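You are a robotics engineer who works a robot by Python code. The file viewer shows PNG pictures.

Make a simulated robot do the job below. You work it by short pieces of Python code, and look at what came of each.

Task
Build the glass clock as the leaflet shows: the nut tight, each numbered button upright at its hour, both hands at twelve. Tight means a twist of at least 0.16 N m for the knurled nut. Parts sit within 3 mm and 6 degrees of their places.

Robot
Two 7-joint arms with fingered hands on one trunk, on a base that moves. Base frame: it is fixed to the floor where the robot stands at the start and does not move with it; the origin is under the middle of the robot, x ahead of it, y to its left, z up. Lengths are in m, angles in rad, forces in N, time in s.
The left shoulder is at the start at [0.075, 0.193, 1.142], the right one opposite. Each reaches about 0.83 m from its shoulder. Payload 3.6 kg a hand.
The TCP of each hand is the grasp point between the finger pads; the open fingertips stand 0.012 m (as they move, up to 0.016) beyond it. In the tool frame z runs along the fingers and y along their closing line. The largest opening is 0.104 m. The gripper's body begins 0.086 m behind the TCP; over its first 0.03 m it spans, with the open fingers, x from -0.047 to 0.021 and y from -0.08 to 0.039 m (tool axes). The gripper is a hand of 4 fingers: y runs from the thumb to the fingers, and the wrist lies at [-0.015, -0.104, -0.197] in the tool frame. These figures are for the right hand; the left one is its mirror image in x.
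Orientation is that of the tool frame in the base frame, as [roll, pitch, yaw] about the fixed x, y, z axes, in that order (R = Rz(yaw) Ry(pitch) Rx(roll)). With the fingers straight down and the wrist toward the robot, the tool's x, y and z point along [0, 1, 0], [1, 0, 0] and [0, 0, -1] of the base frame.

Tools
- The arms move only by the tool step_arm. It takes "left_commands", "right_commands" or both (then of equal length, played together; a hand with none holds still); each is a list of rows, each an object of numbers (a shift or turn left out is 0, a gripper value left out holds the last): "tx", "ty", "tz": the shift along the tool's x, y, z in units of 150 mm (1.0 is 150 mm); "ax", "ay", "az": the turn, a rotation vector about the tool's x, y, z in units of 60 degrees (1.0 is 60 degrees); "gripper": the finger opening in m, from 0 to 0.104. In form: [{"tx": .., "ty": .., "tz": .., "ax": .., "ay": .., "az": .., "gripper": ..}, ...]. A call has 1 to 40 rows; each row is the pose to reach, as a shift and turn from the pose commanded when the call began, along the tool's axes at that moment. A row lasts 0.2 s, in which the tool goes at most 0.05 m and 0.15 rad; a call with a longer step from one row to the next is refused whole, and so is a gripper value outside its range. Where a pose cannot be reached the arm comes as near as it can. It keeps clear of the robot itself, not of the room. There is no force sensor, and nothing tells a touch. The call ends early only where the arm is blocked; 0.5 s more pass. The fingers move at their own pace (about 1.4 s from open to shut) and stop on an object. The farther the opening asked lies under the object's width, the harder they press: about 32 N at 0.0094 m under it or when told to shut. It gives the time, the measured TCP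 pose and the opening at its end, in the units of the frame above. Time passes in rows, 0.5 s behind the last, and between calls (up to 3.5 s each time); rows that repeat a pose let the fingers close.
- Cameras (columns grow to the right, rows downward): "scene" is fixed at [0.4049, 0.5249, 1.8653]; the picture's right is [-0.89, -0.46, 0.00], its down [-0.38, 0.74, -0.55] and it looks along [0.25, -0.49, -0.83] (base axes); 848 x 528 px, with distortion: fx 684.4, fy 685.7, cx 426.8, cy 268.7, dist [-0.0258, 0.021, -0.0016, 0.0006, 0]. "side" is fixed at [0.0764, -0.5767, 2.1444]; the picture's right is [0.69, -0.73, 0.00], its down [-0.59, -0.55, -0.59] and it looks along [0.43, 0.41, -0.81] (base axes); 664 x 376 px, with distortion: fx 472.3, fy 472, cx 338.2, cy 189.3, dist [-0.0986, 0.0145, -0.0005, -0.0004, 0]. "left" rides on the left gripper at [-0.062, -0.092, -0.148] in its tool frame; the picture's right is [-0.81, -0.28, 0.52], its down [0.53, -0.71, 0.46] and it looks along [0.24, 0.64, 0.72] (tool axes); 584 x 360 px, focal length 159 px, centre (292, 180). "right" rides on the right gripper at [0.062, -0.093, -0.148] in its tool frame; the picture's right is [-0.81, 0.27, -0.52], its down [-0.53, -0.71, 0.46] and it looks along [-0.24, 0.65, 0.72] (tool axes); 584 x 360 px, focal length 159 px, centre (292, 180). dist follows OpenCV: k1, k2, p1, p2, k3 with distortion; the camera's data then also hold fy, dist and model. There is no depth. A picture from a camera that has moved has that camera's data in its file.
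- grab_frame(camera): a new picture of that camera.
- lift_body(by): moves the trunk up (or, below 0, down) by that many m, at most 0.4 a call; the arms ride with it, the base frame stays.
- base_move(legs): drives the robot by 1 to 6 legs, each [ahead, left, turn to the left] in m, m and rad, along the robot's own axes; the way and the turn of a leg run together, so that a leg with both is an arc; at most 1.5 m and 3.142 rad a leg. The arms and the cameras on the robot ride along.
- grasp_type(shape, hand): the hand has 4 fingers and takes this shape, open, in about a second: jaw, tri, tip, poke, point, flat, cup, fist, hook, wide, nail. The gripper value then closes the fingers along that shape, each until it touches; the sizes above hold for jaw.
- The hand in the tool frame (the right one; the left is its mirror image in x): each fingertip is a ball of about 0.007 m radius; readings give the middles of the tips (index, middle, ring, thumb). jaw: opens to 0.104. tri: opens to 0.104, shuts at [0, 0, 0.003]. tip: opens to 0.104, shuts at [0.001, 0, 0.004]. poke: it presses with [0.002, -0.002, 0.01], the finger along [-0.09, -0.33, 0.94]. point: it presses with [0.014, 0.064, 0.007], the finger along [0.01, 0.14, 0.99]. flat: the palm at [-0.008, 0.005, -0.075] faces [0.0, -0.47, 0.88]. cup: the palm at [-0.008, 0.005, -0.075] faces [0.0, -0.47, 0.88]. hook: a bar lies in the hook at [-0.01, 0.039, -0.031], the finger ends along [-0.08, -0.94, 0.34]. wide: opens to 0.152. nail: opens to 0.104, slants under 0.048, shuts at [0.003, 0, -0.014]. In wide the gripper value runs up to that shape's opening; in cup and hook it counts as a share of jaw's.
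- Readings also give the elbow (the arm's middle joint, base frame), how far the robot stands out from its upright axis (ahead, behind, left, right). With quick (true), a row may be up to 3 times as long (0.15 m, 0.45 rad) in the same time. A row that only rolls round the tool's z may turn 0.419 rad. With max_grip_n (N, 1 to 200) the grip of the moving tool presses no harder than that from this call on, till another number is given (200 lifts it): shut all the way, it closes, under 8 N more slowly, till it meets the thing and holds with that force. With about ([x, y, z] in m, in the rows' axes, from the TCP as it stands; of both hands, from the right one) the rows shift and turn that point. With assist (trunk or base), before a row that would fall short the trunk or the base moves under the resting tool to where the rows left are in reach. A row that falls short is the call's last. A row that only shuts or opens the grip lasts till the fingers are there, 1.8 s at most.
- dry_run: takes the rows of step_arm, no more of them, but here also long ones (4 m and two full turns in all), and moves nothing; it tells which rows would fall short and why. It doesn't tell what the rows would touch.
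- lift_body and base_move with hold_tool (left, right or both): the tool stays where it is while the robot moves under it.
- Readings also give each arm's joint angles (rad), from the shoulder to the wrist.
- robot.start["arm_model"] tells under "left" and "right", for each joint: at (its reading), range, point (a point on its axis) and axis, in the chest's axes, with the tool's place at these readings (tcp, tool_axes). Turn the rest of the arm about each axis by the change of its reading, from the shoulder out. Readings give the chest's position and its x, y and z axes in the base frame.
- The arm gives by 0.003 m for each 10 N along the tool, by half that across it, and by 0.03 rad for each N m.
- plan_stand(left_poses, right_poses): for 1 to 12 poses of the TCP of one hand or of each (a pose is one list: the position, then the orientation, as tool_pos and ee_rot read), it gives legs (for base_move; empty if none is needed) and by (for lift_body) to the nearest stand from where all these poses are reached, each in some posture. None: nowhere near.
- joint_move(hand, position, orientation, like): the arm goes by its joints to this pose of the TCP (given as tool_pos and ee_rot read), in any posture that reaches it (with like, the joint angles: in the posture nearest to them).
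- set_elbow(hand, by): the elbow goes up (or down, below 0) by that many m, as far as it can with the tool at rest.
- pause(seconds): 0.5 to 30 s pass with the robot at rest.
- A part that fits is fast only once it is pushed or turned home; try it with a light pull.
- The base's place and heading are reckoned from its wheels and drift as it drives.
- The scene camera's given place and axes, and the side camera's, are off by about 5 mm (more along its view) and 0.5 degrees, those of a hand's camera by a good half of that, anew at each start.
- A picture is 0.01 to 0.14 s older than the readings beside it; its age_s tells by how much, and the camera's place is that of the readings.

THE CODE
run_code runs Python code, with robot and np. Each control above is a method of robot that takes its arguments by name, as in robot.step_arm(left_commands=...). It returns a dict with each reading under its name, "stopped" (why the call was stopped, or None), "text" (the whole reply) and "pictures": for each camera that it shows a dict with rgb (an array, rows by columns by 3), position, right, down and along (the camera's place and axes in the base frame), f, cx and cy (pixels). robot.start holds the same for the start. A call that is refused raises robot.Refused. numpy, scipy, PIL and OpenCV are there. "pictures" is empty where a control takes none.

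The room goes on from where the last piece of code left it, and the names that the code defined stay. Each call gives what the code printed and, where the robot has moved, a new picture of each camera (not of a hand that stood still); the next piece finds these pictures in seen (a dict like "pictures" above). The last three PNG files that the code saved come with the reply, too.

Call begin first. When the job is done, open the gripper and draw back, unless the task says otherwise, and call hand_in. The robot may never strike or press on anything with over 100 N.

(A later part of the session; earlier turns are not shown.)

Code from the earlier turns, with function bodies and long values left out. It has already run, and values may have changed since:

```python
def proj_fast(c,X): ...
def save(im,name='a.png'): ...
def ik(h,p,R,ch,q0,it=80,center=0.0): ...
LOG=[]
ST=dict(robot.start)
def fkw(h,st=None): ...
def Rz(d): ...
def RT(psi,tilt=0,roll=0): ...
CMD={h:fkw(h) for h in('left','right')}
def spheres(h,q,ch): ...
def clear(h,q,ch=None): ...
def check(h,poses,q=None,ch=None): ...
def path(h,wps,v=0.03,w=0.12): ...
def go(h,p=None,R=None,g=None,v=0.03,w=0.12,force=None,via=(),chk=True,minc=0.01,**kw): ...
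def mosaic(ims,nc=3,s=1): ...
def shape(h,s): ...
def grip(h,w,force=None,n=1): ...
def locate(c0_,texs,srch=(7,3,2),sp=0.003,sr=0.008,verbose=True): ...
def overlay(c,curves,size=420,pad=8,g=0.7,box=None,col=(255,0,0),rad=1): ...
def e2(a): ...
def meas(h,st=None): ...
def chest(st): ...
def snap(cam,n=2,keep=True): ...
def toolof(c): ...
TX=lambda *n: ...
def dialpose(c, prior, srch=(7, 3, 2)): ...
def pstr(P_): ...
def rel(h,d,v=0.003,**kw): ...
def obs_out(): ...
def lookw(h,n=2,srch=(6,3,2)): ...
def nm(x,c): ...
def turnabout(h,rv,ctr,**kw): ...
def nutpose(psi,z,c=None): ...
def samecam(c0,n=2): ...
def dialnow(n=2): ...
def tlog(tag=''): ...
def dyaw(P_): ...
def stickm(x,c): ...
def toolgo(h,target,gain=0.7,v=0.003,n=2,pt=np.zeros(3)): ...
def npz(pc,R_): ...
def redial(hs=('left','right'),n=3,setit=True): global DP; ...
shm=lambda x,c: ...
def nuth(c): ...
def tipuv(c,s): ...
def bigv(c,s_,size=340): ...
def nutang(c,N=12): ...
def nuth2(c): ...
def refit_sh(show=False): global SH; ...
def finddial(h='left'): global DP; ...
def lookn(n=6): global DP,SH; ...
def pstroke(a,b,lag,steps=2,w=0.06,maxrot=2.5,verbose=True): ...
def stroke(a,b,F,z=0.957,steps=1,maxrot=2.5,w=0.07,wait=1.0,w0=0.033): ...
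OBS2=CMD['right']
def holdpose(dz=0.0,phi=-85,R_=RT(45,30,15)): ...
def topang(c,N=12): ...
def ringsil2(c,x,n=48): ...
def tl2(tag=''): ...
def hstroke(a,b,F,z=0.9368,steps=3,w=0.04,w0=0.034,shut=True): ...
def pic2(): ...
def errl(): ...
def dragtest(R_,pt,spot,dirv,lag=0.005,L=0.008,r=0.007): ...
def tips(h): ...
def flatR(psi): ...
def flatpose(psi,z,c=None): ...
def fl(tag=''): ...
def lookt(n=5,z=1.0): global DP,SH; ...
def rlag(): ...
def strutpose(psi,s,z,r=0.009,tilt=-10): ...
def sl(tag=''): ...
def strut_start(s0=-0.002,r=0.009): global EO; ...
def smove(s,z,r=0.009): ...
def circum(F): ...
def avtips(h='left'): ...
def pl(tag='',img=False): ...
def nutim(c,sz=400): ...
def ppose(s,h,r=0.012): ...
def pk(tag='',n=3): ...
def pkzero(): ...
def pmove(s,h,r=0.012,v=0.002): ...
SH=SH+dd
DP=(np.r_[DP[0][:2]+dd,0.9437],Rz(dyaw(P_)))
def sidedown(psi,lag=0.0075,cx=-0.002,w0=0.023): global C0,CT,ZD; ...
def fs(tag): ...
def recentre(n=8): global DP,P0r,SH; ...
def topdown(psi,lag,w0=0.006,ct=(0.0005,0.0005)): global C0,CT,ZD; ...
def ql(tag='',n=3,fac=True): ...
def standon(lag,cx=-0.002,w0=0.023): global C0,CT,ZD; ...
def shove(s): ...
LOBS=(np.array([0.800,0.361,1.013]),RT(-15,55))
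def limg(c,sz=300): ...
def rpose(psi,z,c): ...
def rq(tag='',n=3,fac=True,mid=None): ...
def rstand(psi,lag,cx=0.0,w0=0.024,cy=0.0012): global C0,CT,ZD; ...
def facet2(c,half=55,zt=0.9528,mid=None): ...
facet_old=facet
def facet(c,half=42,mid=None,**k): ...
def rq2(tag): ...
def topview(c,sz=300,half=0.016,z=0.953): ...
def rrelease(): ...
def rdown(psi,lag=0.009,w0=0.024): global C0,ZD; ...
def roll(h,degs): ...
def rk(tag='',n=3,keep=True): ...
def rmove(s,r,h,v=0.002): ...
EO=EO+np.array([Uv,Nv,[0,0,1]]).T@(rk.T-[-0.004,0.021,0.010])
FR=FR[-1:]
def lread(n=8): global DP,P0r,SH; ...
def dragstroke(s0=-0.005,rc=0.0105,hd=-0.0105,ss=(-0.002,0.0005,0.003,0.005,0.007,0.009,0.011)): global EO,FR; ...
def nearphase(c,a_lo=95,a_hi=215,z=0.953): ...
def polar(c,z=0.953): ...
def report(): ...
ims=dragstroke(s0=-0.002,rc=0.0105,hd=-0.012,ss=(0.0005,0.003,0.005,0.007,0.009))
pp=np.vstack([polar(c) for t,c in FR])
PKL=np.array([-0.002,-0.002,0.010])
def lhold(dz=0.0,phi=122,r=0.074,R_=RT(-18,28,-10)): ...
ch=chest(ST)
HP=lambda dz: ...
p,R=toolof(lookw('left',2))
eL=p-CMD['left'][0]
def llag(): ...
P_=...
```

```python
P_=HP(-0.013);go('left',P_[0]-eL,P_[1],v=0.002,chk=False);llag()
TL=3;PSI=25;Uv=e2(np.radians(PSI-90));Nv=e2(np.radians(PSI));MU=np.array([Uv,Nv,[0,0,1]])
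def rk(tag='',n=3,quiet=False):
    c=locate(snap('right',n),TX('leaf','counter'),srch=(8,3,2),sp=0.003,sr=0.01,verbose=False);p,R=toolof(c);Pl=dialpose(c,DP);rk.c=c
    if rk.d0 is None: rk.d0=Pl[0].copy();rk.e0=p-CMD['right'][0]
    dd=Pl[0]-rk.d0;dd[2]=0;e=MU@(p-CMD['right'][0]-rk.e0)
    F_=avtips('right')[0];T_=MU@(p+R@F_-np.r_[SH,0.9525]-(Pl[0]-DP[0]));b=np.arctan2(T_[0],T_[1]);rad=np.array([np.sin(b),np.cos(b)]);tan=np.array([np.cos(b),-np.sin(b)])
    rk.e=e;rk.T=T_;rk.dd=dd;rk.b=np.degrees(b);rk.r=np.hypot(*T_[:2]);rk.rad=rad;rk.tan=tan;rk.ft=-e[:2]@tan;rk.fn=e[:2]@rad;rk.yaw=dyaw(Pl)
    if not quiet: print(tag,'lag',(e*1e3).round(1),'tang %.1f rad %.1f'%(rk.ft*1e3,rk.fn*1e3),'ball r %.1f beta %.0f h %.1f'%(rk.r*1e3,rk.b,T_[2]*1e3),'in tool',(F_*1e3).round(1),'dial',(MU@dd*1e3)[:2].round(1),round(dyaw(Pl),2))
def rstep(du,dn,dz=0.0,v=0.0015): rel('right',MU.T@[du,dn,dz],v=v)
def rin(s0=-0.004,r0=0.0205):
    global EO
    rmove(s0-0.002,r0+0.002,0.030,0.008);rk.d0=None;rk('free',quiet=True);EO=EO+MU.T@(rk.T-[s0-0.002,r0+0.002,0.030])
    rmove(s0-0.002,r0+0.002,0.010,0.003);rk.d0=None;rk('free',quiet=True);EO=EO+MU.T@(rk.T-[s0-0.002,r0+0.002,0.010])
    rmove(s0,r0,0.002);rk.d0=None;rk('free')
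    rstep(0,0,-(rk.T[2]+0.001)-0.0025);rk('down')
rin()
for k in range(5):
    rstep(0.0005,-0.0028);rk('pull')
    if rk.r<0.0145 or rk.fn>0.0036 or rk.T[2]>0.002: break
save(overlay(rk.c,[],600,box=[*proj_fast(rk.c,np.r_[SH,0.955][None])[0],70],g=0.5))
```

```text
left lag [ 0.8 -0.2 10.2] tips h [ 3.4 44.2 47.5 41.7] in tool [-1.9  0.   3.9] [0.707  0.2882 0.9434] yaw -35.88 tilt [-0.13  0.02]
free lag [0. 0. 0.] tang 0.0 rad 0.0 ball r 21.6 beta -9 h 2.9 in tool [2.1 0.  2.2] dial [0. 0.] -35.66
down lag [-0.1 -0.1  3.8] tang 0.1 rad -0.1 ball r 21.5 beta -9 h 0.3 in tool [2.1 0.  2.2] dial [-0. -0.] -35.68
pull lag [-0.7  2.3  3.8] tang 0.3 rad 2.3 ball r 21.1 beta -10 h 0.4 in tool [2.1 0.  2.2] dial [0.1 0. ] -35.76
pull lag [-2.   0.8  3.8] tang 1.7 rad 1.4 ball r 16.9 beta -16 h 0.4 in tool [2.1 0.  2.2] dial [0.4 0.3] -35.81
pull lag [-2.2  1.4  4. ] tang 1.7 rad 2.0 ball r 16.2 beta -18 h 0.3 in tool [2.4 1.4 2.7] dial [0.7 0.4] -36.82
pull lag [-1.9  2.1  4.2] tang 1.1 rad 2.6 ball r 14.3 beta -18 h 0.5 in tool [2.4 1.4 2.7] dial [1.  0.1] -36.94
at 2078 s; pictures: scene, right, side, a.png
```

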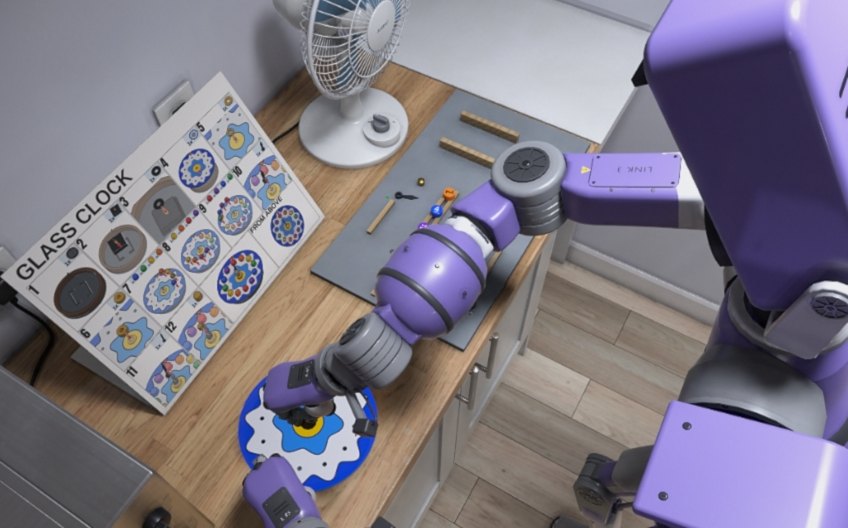

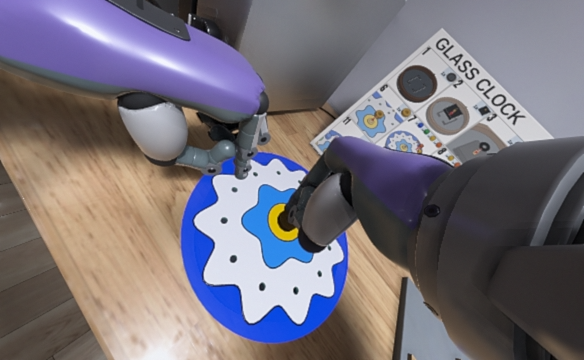

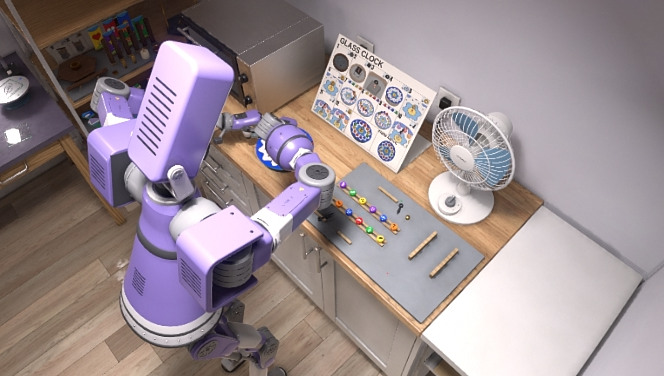

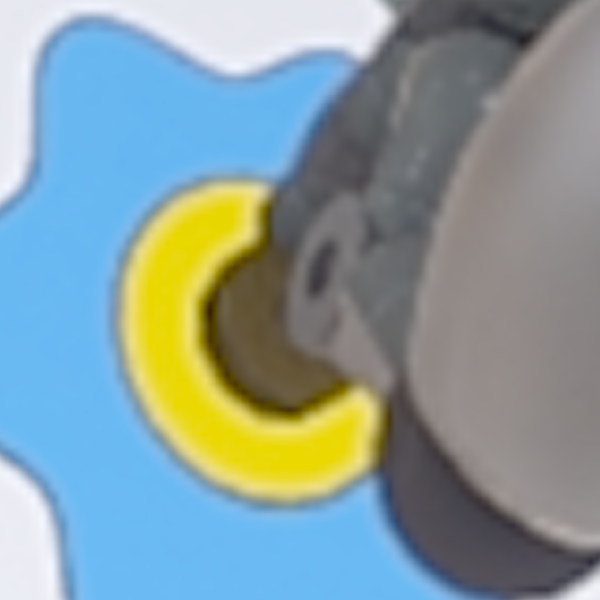

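```python
def drag(nmax=9,rt=0.0143,ftmax=0.0052,bmax=50,step=0.002):
    for k in range(nmax):
        dr=np.clip(0.7*(rt-rk.r),-0.0015,0.001)
        if rk.fn>0.004: dr=max(dr,0)
        d=step*rk.tan+dr*rk.rad;rstep(d[0],d[1]);rk('drag')
        if rk.ft>ftmax or rk.b>bmax or rk.T[2]>0.003 or np.linalg.norm(rk.dd)>0.007: break
drag()
```

```text
drag lag [-1.6  1.5  4.1] tang 1.2 rad 1.8 ball r 14.9 beta -13 h 0.4 in tool [2.4 1.4 2.7] dial [ 2.1 -0.7] -37.65
drag lag [-1.5  1.9  4. ] tang 1.1 rad 2.2 ball r 16.0 beta -10 h 0.2 in tool [2.4 1.4 2.7] dial [ 3.5 -1.6] -39.0
drag lag [-1.4  2.3  4.1] tang 1.3 rad 2.4 ball r 15.5 beta -3 h 0.4 in tool [2.4 1.4 2.7] dial [ 3.9 -1.8] -39.35
drag lag [4.9 2.1 3.8] tang -3.4 rad 4.1 ball r 16.4 beta 27 h 0.3 in tool [2.4 1.4 2.7] dial [ 4.  -1.8] -39.6
drag lag [3.6 2.3 3.6] tang -1.7 rad 3.9 ball r 15.3 beta 34 h -0.3 in tool [ 1.9 -0.1  3. ] dial [ 3.9 -2.1] -41.39
drag lag [5.2 1.8 3.4] tang -2.4 rad 4.9 ball r 15.7 beta 45 h -0.5 in tool [ 1.9 -0.1  3. ] dial [ 4.2 -2.8] -41.49
drag lag [4.1 1.7 3.5] tang -1.2 rad 4.2 ball r 15.2 beta 51 h -0.4 in tool [ 1.9 -0.1  3. ] dial [ 3.7 -2.7] -41.87
at 2106 s; pictures: scene, right, side
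```

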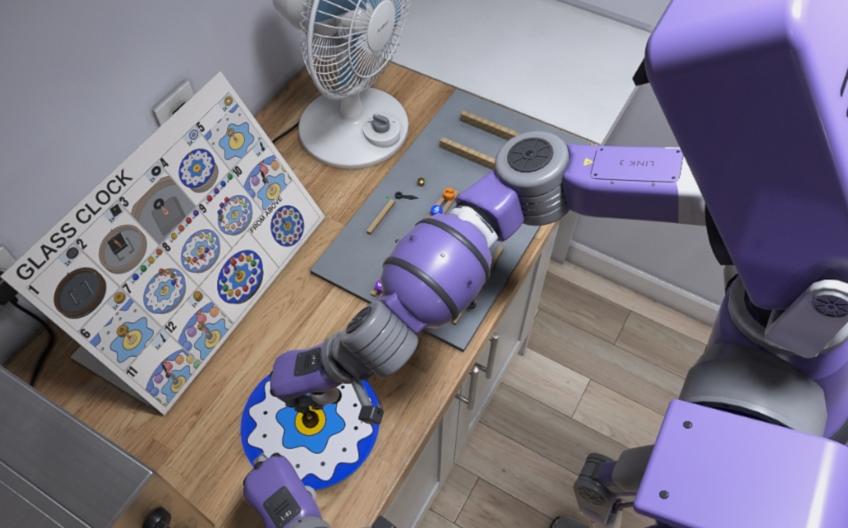

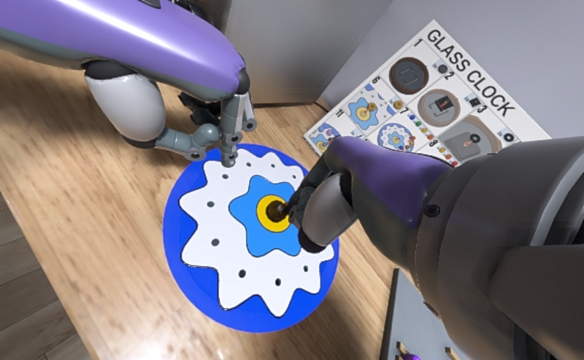

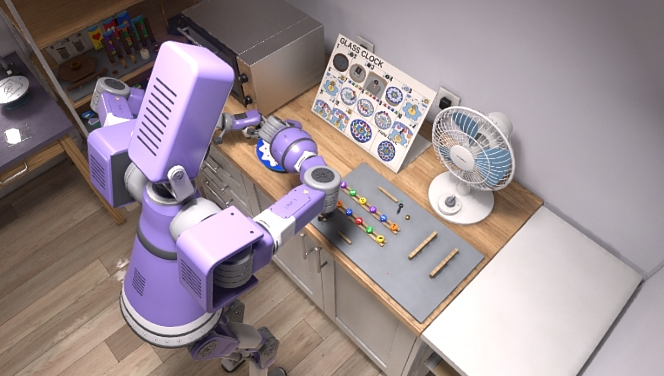

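```python
llag();print('chest',ST['chest position'],[ (l[1]['t'],np.round(l[1]['chest position'],4).tolist()) for l in LOG[-14:]])
print('meas-cmd right',(MU@(meas('right')[0]-CMD['right'][0])*1e3).round(1),'fk',(MU@(fkw('right')[0]-CMD['right'][0])*1e3).round(1))
c=snap('left',4);im1=overlay(c,[],500,box=[335,170,90],g=0.6)
rstep(*(0.007*rk.rad),v=0.002);rk('out');rstep(0,0,0.008,v=0.002);rk('up');llag()
rstep(0,0,0.035,v=0.005)
save(im1)
```

```text
left lag [ 0.7  0.1 11. ] tips h [ 4.9 44.3 48.4 42.5] in tool [-2.3 -0.3  3. ] [0.7058 0.2838 0.9437] yaw -41.99 tilt [-0.19 -0.11]
chest [0.2279, 0.0896, 1.285] [(2064.5, [0.2297, 0.0891, 1.2838]), (2065.8, [0.2296, 0.0891, 1.2838]), (2067.0, [0.2292, 0.0898, 1.2836]), (2067.7, [0.2293, 0.0894, 1.2857]), (2068.5, [0.2293, 0.0897, 1.2854]), (2073.4, [0.2289, 0.0903, 1.2846]), (2078.1, [0.229, 0.0901, 1.2846]), (2079.1, [0.2289, 0.0903, 1.2846]), (2082.2, [0.2292, 0.0904, 1.2845]), (2087.0, [0.229, 0.0903, 1.2846]), (2092.3, [0.2284, 0.0899, 1.2851]), (2097.5, [0.2282, 0.0898, 1.285]), (2098.5, [0.2281, 0.0894, 1.285]), (2103.6, [0.2279, 0.0896, 1.285])]
meas-cmd right [4.3 2.  4.8] fk [4.7 2.7 6.7]
out lag [ 0.1 -0.4  3.3] tang -0.4 rad -0.2 ball r 16.3 beta 49 h -1.6 in tool [ 3.  -1.3  3.9] dial [ 3.7 -2.8] -41.96
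up lag [-0.1  0.  -1.8] tang 0.1 rad -0.1 ball r 17.2 beta 46 h 2.7 in tool [ 2.  -0.2  2.7] dial [ 4.3 -2.5] -42.25
left lag [ 1.5  0.8 10.2] tips h [ 4.1 43.5 47.6 41.7] in tool [-2.3 -0.3  3. ] [0.7063 0.2834 0.9436] yaw -42.32 tilt [-0.18 -0.12]
at 2124 s; pictures: scene, right, side, a.png
```

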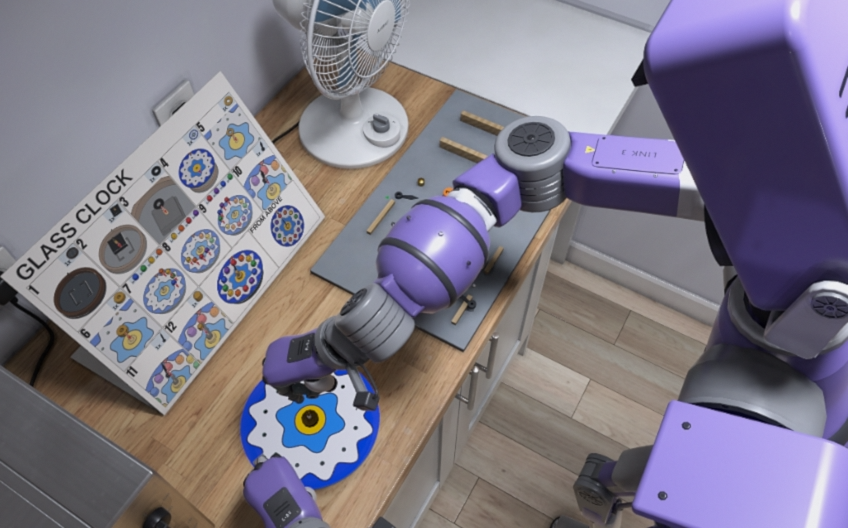

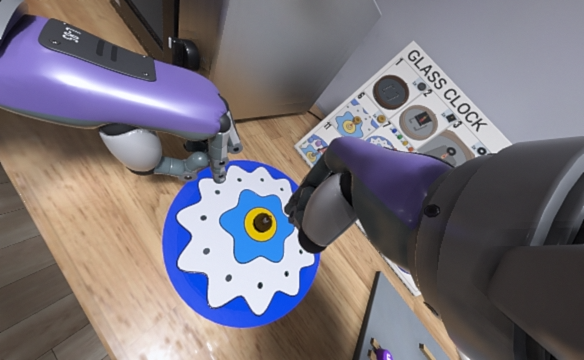

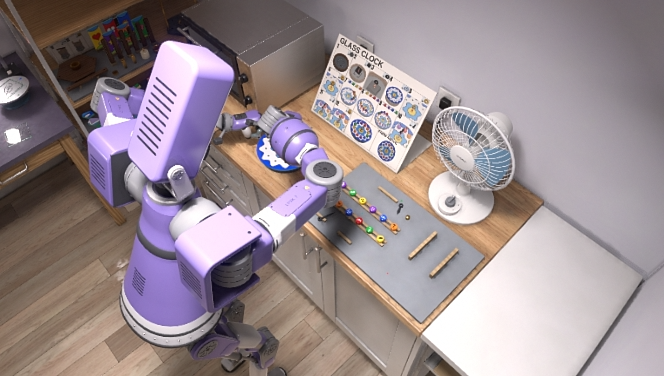

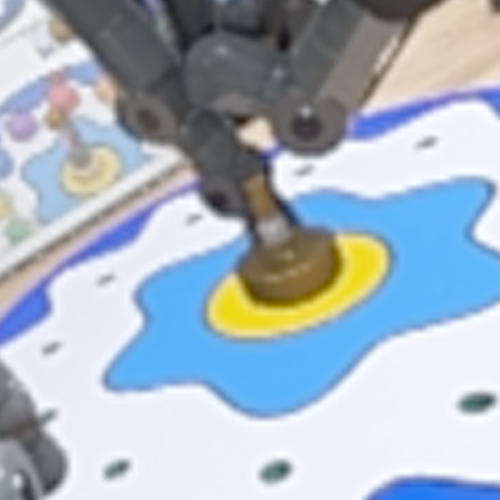

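```python
rel('left',[0,0,0.016],v=0.002);rel('left',[0,0,0.03],v=0.006)
p,y=redial(('left','right'),setit=False);dd=p[:2]-DP[0][:2];SH=SH+dd;DP=(np.r_[p[:2],0.9437],Rz(y));print(SH,pstr(DP))
go('right',[0.77,0.22,1.06],RT(45,25),via=[(np.r_[CMD['right'][0][:2],1.03],None)],v=0.02,minc=0.005)
shape('right','fist')
OBS3=(OBS2[0]+[-0.002,-0.008,0],OBS2[1])
go('right',*OBS3,via=[(OBS3[0]+[0,-0.02,0.04],OBS3[1])],v=0.02,minc=0.005)
facet=facet_old
CR0=lookw('right',6);P0r=dialpose(CR0,DP);print(pstr(P0r))
c=recentre();save(nutim(c,600))
ch=chest(ST)
for R_ in [RT(0,35,-15),RT(10,35,-15),RT(20,35,-15),RT(10,28,-15)]:
    P_=(np.r_[SH+[0,0.0095],0.9525]-R_@PKL,R_);print(check('left',path('left',[(P_[0]+[0,0,0.04],R_),P_])),(R_@[0.09,-0.33,0.94]).round(2))
```

```text
left True [0.7068 0.2827 0.9436] yaw -42.64 tilt [-0.22 -0.19]
right True [0.7071 0.2824 0.9438] yaw -42.62 tilt [ 0.08 -0.46]
[0.7062 0.2822] [0.7069 0.2826 0.9437] yaw -42.63 tilt [ 0. -0.]
[0.7073 0.2832 0.9432] yaw -42.45 tilt [ 0.11 -0.34]
moved [0. 0.] yaw -42.45 NUT rel 9.3 facet 10.4 0.06
{'err': np.float64(0.0), 'room': (0.006, 'case/palm'), 'other': (0.103, 'fing/fing'), 'q': array([ 1.35,  1.19, -1.85,  2.09, -0.64, -0.81,  2.22]), 'margin': 0.43} [ 0.26 -0.16 -0.95]
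{'err': np.float64(0.0), 'room': (0.006, 'case/palm'), 'other': (0.107, 'fing/fing'), 'q': array([ 1.33,  1.12, -1.84,  2.14, -0.52, -1.08,  2.15]), 'margin': 0.37} [ 0.29 -0.11 -0.95]
{'err': np.float64(0.0), 'room': (0.006, 'case/palm'), 'other': (0.111, 'fing/palm'), 'q': array([ 1.27,  1.02, -1.77,  2.16, -0.44, -1.34,  2.11]), 'margin': 0.36} [ 0.3  -0.06 -0.95]
{'err': np.float64(0.0), 'room': (0.007, 'case/fing'), 'other': (0.101, 'fing/fing'), 'q': array([ 1.43,  1.13, -1.86,  2.16, -0.31, -1.01,  2.08]), 'margin': 0.36} [ 0.17 -0.13 -0.98]
at 2133 s; pictures: scene, right, left, side, a.png
```

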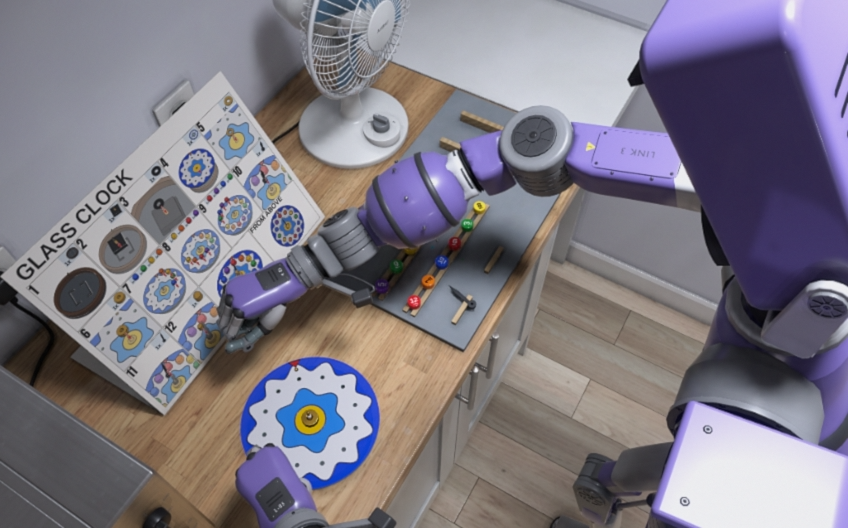

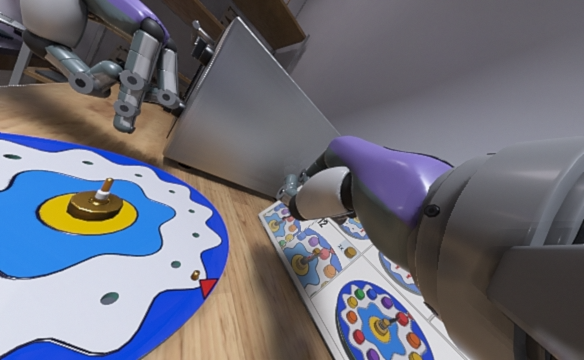

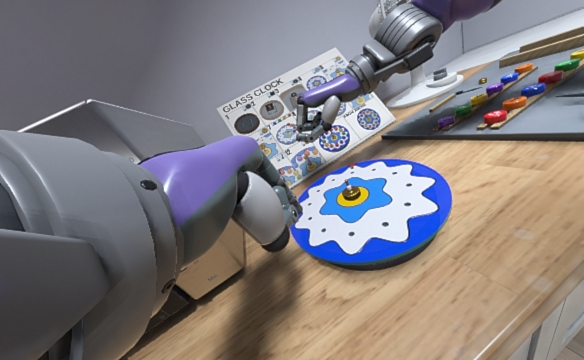

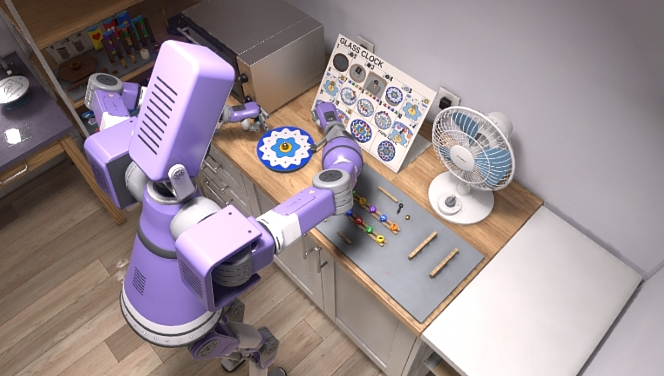

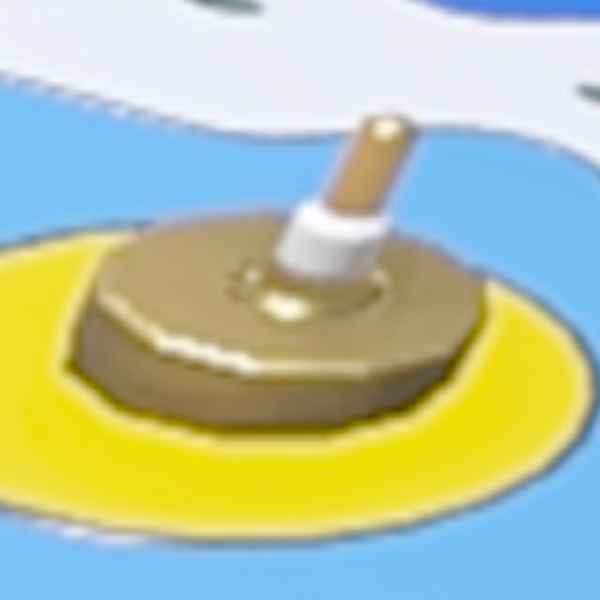

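```python
PSI=20;RP=RT(PSI,33,-15);Uv=e2(np.radians(PSI));Nv=e2(np.radians(PSI+90));MU=np.array([Uv,Nv,[0,0,1]]);BALL=np.array([-0.0022,0.0003,0.003])
def lk(tag='',n=3,quiet=False):
    c=locate(snap('left',n),TX('leaf','counter'),srch=(8,3,2),sp=0.003,sr=0.01,verbose=False);p,R=toolof(c);Pl=dialpose(c,DP)
    cr=samecam(CR0,5);Pr=dialpose(cr,DP)
    if lk.d0 is None: lk.d0=Pl[0].copy();lk.e0=p-CMD['left'][0];lk.p0=Pr[0].copy()
    dd=Pl[0]-lk.d0;dd[2]=0;e=MU@(p-CMD['left'][0]-lk.e0);F_=avtips('left')[0];T_=MU@(p+R@F_-np.r_[SH,0.9525]-(Pl[0]-DP[0]))
    lk.e=e;lk.T=T_;lk.dd=dd;lk.cr=cr
    if not quiet:
        f=facet(cr,55);lk.f=f;FR.append((tag,cr))
        print(tag,'lag',(e*1e3).round(1),'ball',(T_*1e3).round(1),'in tool',(F_*1e3).round(1),'dial',(MU@dd*1e3)[:2].round(1),round(dyaw(Pr),2),'rcam',(MU@(Pr[0]-lk.p0)*1e3).round(1),'facet %.1f (%.2f)'%(f['rel'],f['amp']))
    return nutim(cr,300)
def lmove(s,r,h,v=0.002): go('left',np.r_[SH,0.9525+h]+s*Uv+r*Nv-RP@BALL-EO,RP,v=v,chk=False)
def lstep(du,dn,dz=0.0,v=0.0015): rel('left',MU.T@[du,dn,dz],v=v)
FR=[];EO=np.zeros(3)
go('left',np.r_[SH,0.9525+0.045]-0.004*Uv+0.013*Nv-RP@BALL,RP,v=0.012,minc=0.003)
lk.d0=None;lk(quiet=True);EO=EO+MU.T@(lk.T-[-0.004,0.013,0.045])
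lmove(-0.005,0.012,0.020,0.004);lk.d0=None;lk(quiet=True);EO=EO+MU.T@(lk.T-[-0.005,0.012,0.020])
lmove(-0.004,0.0095,0.011);lk.d0=None;ims=[lk('free')]
save(overlay(lk.cr,[],700,box=[*proj_fast(CR0,np.r_[SH,0.965][None])[0],130],g=0.6))
```

```text
free lag [0. 0. 0.] ball [-5.   8.9 10.9] in tool [-1.7 -0.8  3.5] dial [0. 0.] -42.54 rcam [0. 0. 0.] facet 11.8 (0.07)
at 2138 s; pictures: scene, left, side, a.png
```

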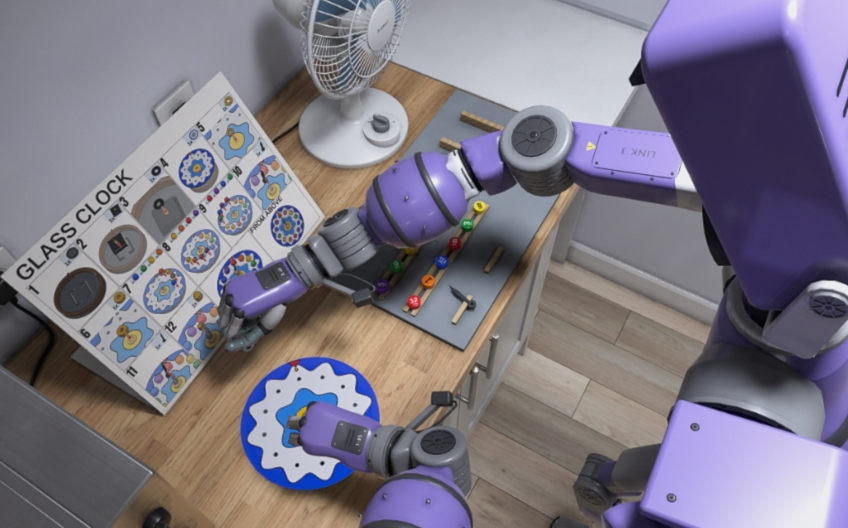

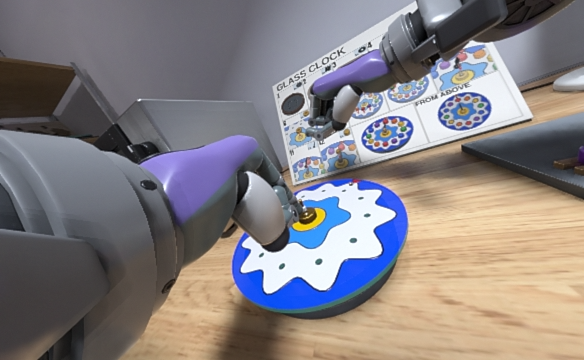

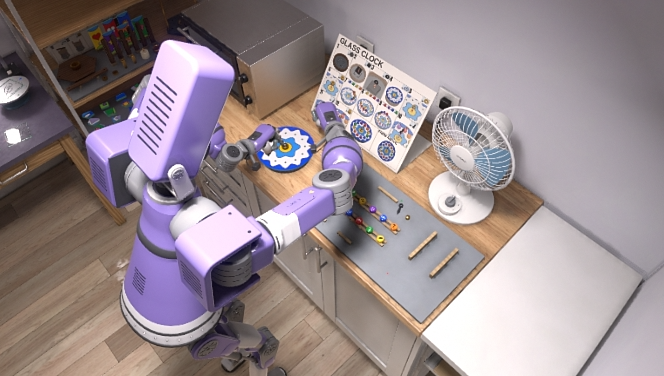

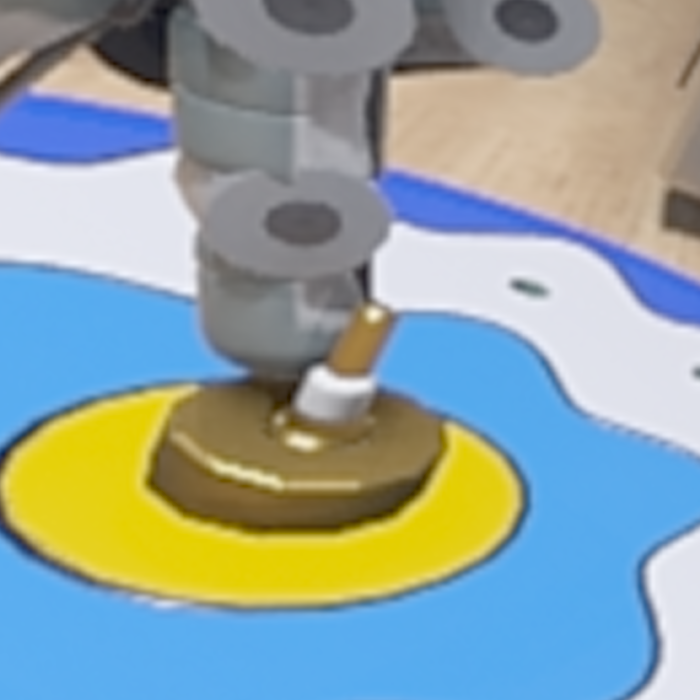

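```python
lstep(0.0005,0.0,-0.004);ims=[lk('touch')]
for k in range(4):
    lstep(0.0008,-0.0002,-0.003);ims.append(lk('press'))
    if lk.e[2]>0.0085 or lk.T[2]<0.0022 or lk.T[1]>0.0115: break
save(mosaic(ims,3))
```

```text
touch lag [-0.3  0.6 -0.5] ball [-5.2  9.7  6.6] in tool [-1.7 -0.8  3.5] dial [ 0.4 -0.3] -42.52 rcam [ 0.3 -0.2 -0. ] facet 11.9 (0.10)
press lag [-1.4  0.4  1.6] ball [-5.1  8.4  6.4] in tool [-2.7 -0.1  3.2] dial [ 0.3 -0.2] -42.5 rcam [ 0.7 -0.4 -0.3] facet 13.5 (0.10)
press lag [-1.7  0.5  4.4] ball [-4.7  8.3  5. ] in tool [-2.5 -0.9  4. ] dial [ 0.1 -0.2] -42.49 rcam [ 1.3 -0.3 -0.7] facet 10.5 (0.07)
press lag [-3.2  0.7  7.2] ball [-5.5  9.   5.7] in tool [-2.  -0.6  2.8] dial [ 0.  -0.1] -42.55 rcam [ 1.7 -0.4 -0.9] facet 10.7 (0.07)
press lag [-4.   0.9 10.1] ball [-5.6  9.   5.7] in tool [-2.  -0.6  2.8] dial [ 0.  -0.1] -42.54 rcam [ 2.4 -0.6 -1. ] facet 11.1 (0.08)
at 2143 s; pictures: scene, left, side, a.png
```

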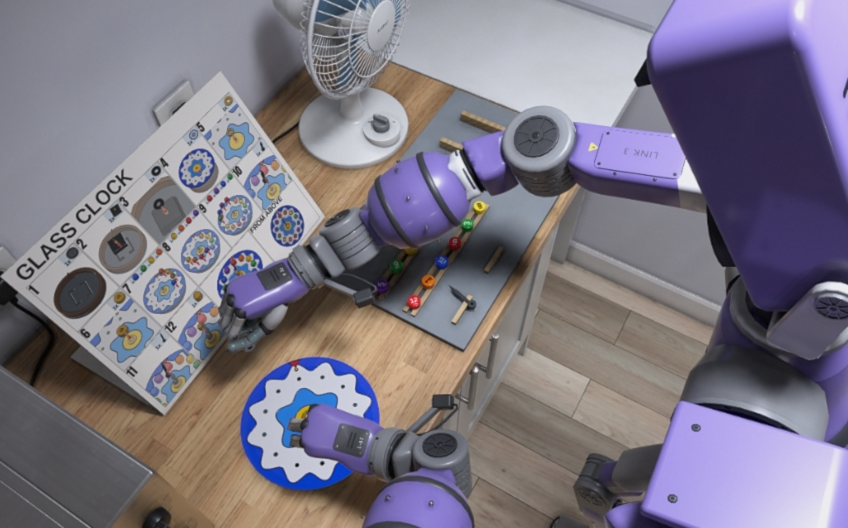

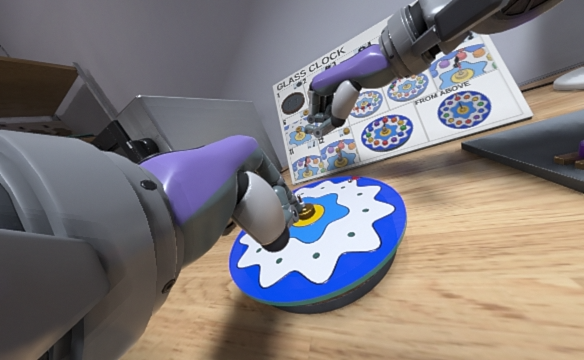

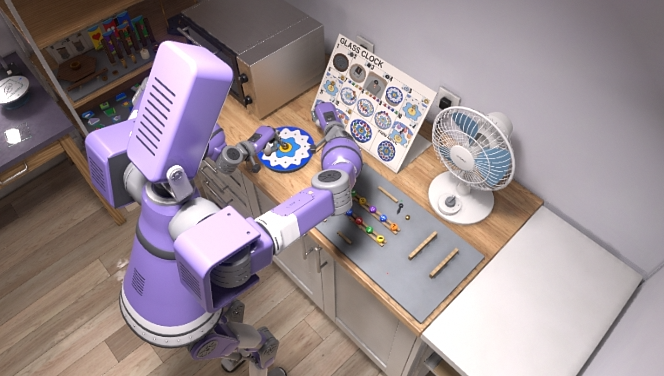

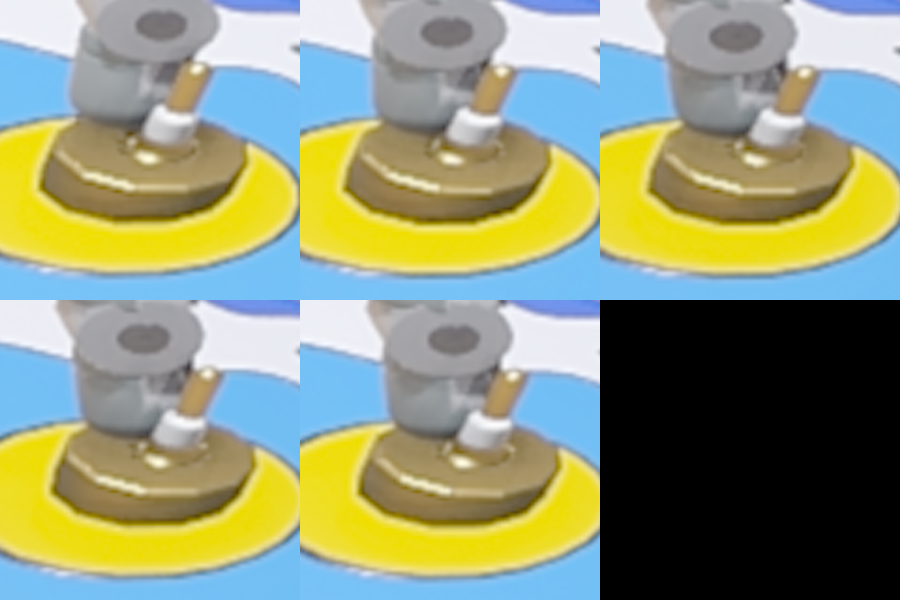

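```python
ims=[]
for k in range(8):
    lstep(0.0015,0.0,-0.0003);ims.append(lk('push %d'%k))
    if lk.T[0]>0.004 or lk.T[2]<0.002 or lk.T[1]>0.0115 or np.linalg.norm(lk.dd)>0.004 or lk.e[0]<-0.0115: break
save(mosaic(ims,4))
```

```text
push 0 lag [-5.2  0.9 10.5] ball [-5.3  9.   5.8] in tool [-2.  -0.6  2.8] dial [ 0.1 -0.1] -42.55 rcam [ 2.9 -0.9 -0.9] facet 11.7 (0.09)
push 1 lag [-5.8  0.8 10.9] ball [-4.1  9.9  5.8] in tool [-1.1 -0.4  2.8] dial [ 0.  -0.3] -42.54 rcam [ 2.7 -0.5 -1.5] facet 10.5 (0.09)
push 2 lag [-5.5  0.9 12.1] ball [-4.9  9.8  7.8] in tool [-1.9 -1.5  1.2] dial [ 0.7 -0.4] -42.42 rcam [ 3.1 -1.  -1.5] facet 11.9 (0.07)
push 3 lag [-6.6  0.8 11.8] ball [-2.8  8.5  5.7] in tool [-2.4 -0.9  3.4] dial [ 0.7 -0.3] -42.56 rcam [ 3.5 -0.8 -1.7] facet 11.7 (0.12)
push 4 lag [-6.9  0.8 12.4] ball [1.2 8.8 7.4] in tool [-2.2  2.4  3.7] dial [ 0.7 -0.5] -42.61 rcam [ 3.6 -1.  -1.8] facet 11.4 (0.08)
push 5 lag [1.1 0.4 2.8] ball [16.2 10.  -1.4] in tool [-0.4  6.7  4.5] dial [-0.5 -0.4] -42.07 rcam [-0.5 -1.7 -0.4] facet 4.1 (0.12)
at 2154 s; pictures: scene, left, side, a.png
```

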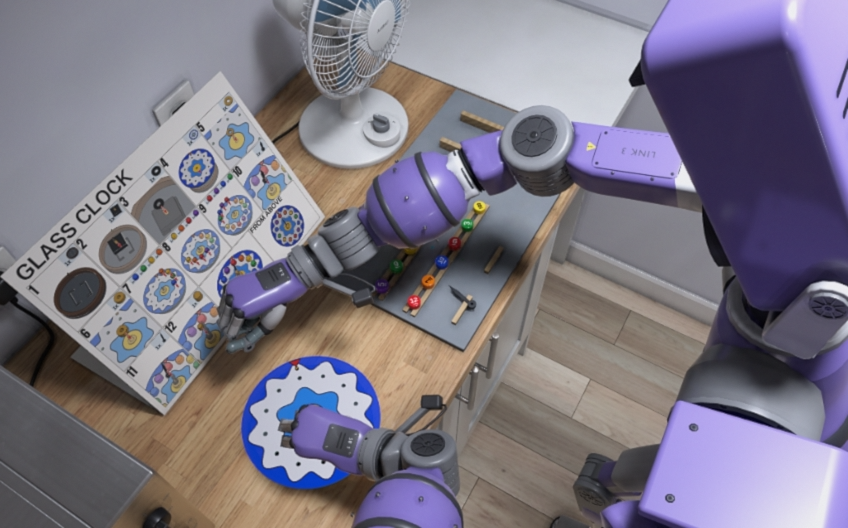

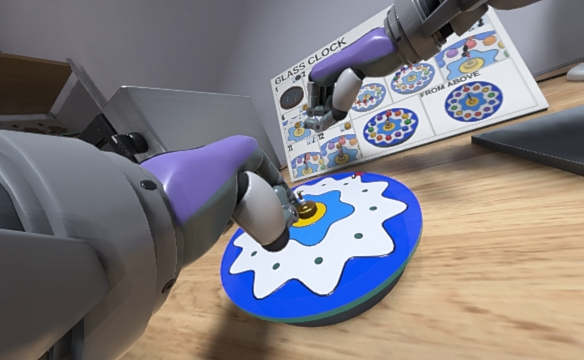

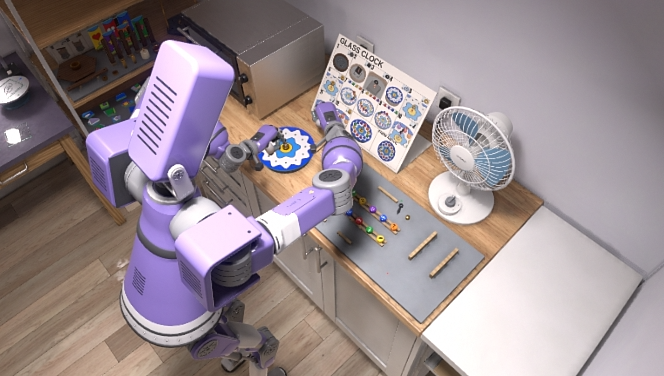

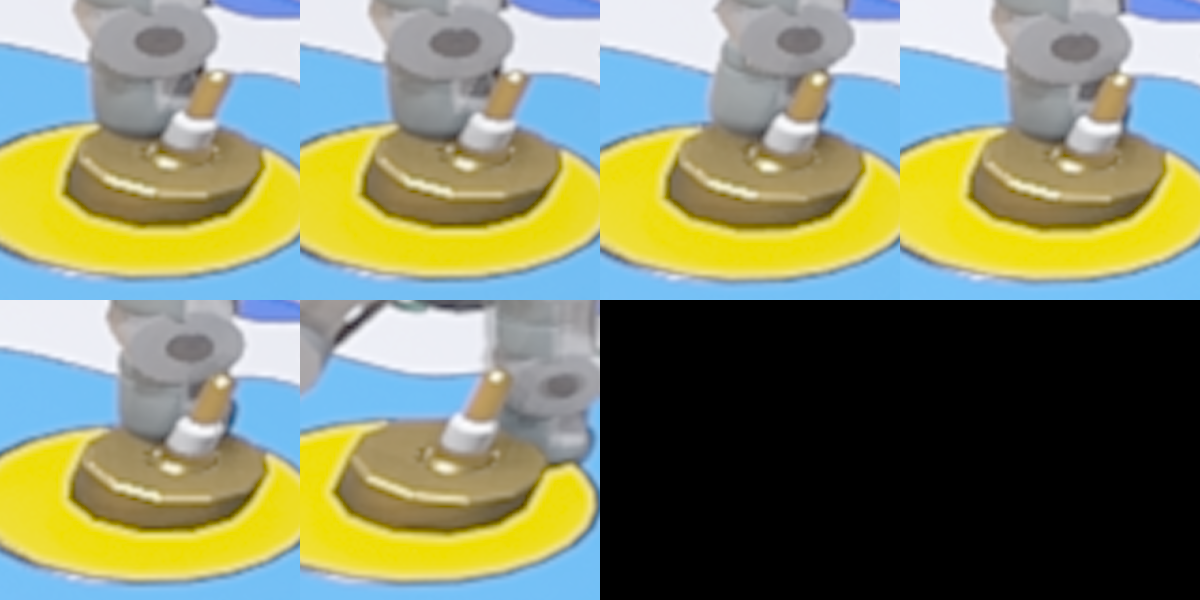

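```python
lstep(0.001,0.002,0.012,v=0.002);lstep(0,0.004,0.03,v=0.006)
c=recentre();im=nutim(c,500)
print('clock offset from first place',np.linalg.norm(DP[0][:2]-[0.745,0.309]))
rel('left',[-0.01,0.03,0.03],v=0.012)
obs_out()
shape('left','fist')
LOBS=(np.r_[SH+[0.091,0.069],1.013],RT(-15,55))
go('left',*LOBS,via=[(LOBS[0]+[-0.02,0,0.05],RT(-10,45))],v=0.02,minc=0.008)
CL0=lookw('left',6);P0r=dialpose(CL0,DP);print(pstr(P0r))
def facet(c,half=42,mid=None,**k): return facet2(c,50) if c['name']=='left' else facet_old(c,half,mid=mid)
cA=lread()
shape('right','wide')
for w in [0.125,0.115,0.105,0.095]:
    grip('right',w,force=200,n=4);print(w,ST['right_grip_width'],(avtips('right')*1e3).round(1).tolist())
save(im)
```

```text
moved [-0.2 -1.6] yaw -42.1 NUT rel 0.2 facet 5.4 0.069
clock offset from first place 0.047372787783286456
[0.7081 0.2807 0.9429] yaw -42.66 tilt [-0.09  0.32]
moved [-0.2 -0. ] yaw -42.56 bottom rel 1.3 0.052 far edge 27.9 0.278 top 0.132 28.4
0.125 0.124 [[5.2, 69.8, -3.2], [-11.2, 70.1, -1.4], [-28.8, 69.1, -6.3], [0.0, -69.5, -3.7]]
0.115 0.1156 [[6.0, 64.0, 0.1], [-10.5, 63.3, 1.4], [-27.5, 65.7, -3.3], [0.8, -65.2, -1.2]]
0.105 0.0986 [[6.2, 60.2, 1.9], [-11.4, 59.6, 4.1], [-27.0, 60.1, 0.2], [0.5, -59.3, 1.1]]
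0.095 0.0954 [[6.4, 54.4, 3.5], [-10.7, 54.4, 3.8], [-27.5, 55.0, -0.3], [0.0, -56.5, 3.1]]
at 2175 s; pictures: scene, right, left, side, a.png
```

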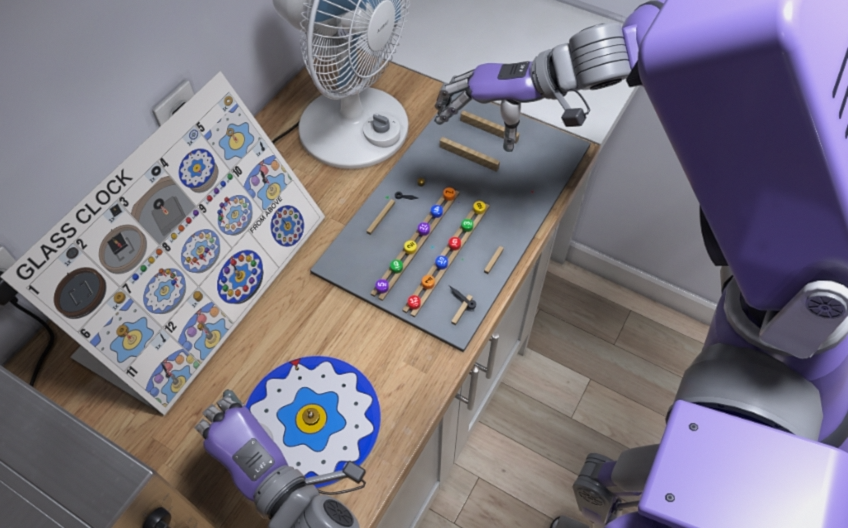

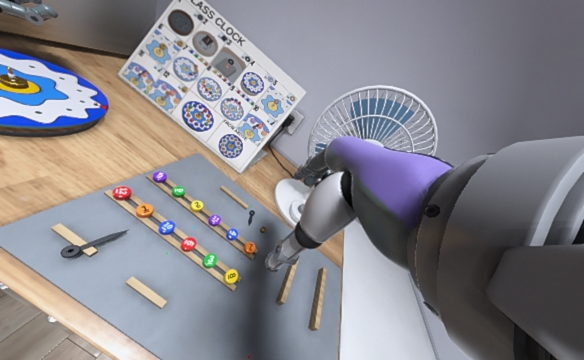

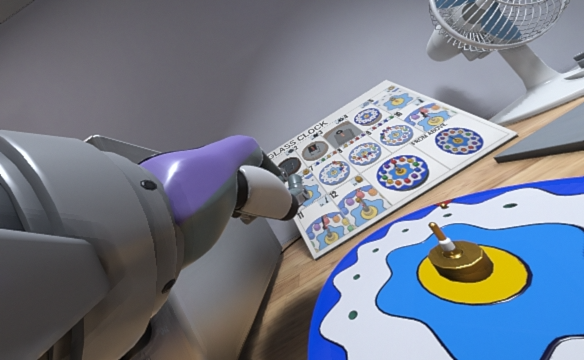

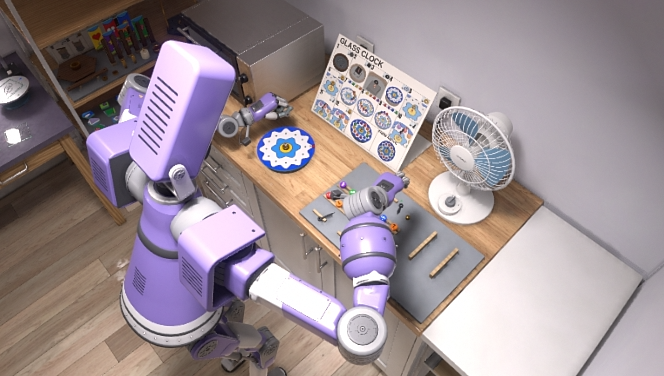

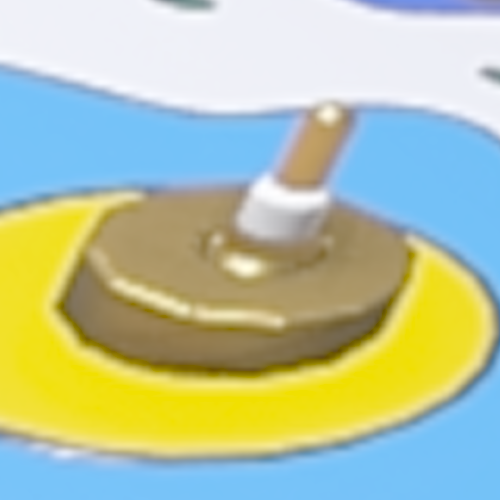

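```python
PSI=35;RW=RT(PSI,7,-8);Uv=e2(np.radians(PSI-90));Nv=e2(np.radians(PSI));MU=np.array([Uv,Nv,[0,0,1]]);IDX=np.array([0.0062,0.0598,0.0022])
def wk(tag='',n=3,quiet=False):
    c=locate(snap('right',n),TX('leaf','counter'),srch=(8,3,2),sp=0.003,sr=0.01,verbose=False);p,R=toolof(c);Pl=dialpose(c,DP);wk.c=c
    cr=samecam(CL0,5);Pr=dialpose(cr,DP)
    if wk.d0 is None: wk.d0=Pl[0].copy();wk.e0=p-CMD['right'][0]
    dd=Pl[0]-wk.d0;dd[2]=0;e=MU@(p-CMD['right'][0]-wk.e0);F_=avtips('right');o_=np.r_[SH,0.9525]+(Pl[0]-DP[0])
    T_=(p+F_@R.T-o_)@MU.T;wk.N=MU@(p+R@IDX-o_);wk.T=T_;wk.e=e;wk.dd=dd;wk.cr=cr;wk.Pr=Pr
    if not quiet:
        FR.append((tag,cr));ph=nearphase(cr)
        print(tag,'lag',(e*1e3).round(1),'I/M/R/T',(T_*1e3).round(1).tolist(),'tx',round(F_[3,0]*1e3,1),'w',ST['right_grip_width'],'dial',(MU@dd*1e3)[:2].round(1),round(dyaw(Pr),2),'z %.1f'%((Pr[0][2]-P0r[0][2])*1e3),'nut',float(ph[1]),ph[0])
    return limg(cr)
def wmove(u,n,h,v=0.002,**k): go('right',np.r_[SH,0.9525+h]+u*Uv+n*Nv-RW@IDX-EO,RW,v=v,chk=False,**k)
def wstep(du,dn,dz=0.0,v=0.0015): rel('right',MU.T@[du,dn,dz],v=v)
FR=[];EO=np.zeros(3);TH=np.radians(30);U0,N0=0.0175*np.sin(TH),0.0175*np.cos(TH)
go('right',np.r_[SH,0.9525+0.06]+U0*Uv+N0*Nv-RW@IDX,RW,via=[([0.66,0.1,1.08],RT(30,8))],v=0.025,g=0.120,force=200,minc=0.005)
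wk.d0=None;wk(quiet=True);EO=EO+MU.T@(wk.N-[U0,N0,0.06]);print(EO)
wmove(U0,N0,0.022,0.005);wk.d0=None;wk('over');EO=EO+MU.T@(wk.N-[U0,N0,0.022]);print(EO)
save(mosaic([overlay(wk.cr,[],500,box=[430,220,200],g=0.6),overlay(wk.c,[],500,box=[*proj_fast(wk.c,np.r_[SH-0.05*Nv[:2],0.955][None])[0],200],g=0.6)],2))
```

```text
[-0.0016  0.0016  0.0023]
over lag [0. 0. 0.] I/M/R/T [[8.7, 20.4, 24.8], [26.0, 22.1, 28.1], [42.6, 20.8, 34.3], [14.4, -112.1, 13.2]] tx 0.4 w 0.1155 dial [0. 0.] -42.84 z -0.2 nut 28.6 0.139
[-0.0012  0.0014  0.0027]
at 2181 s; pictures: scene, right, side, a.png
```

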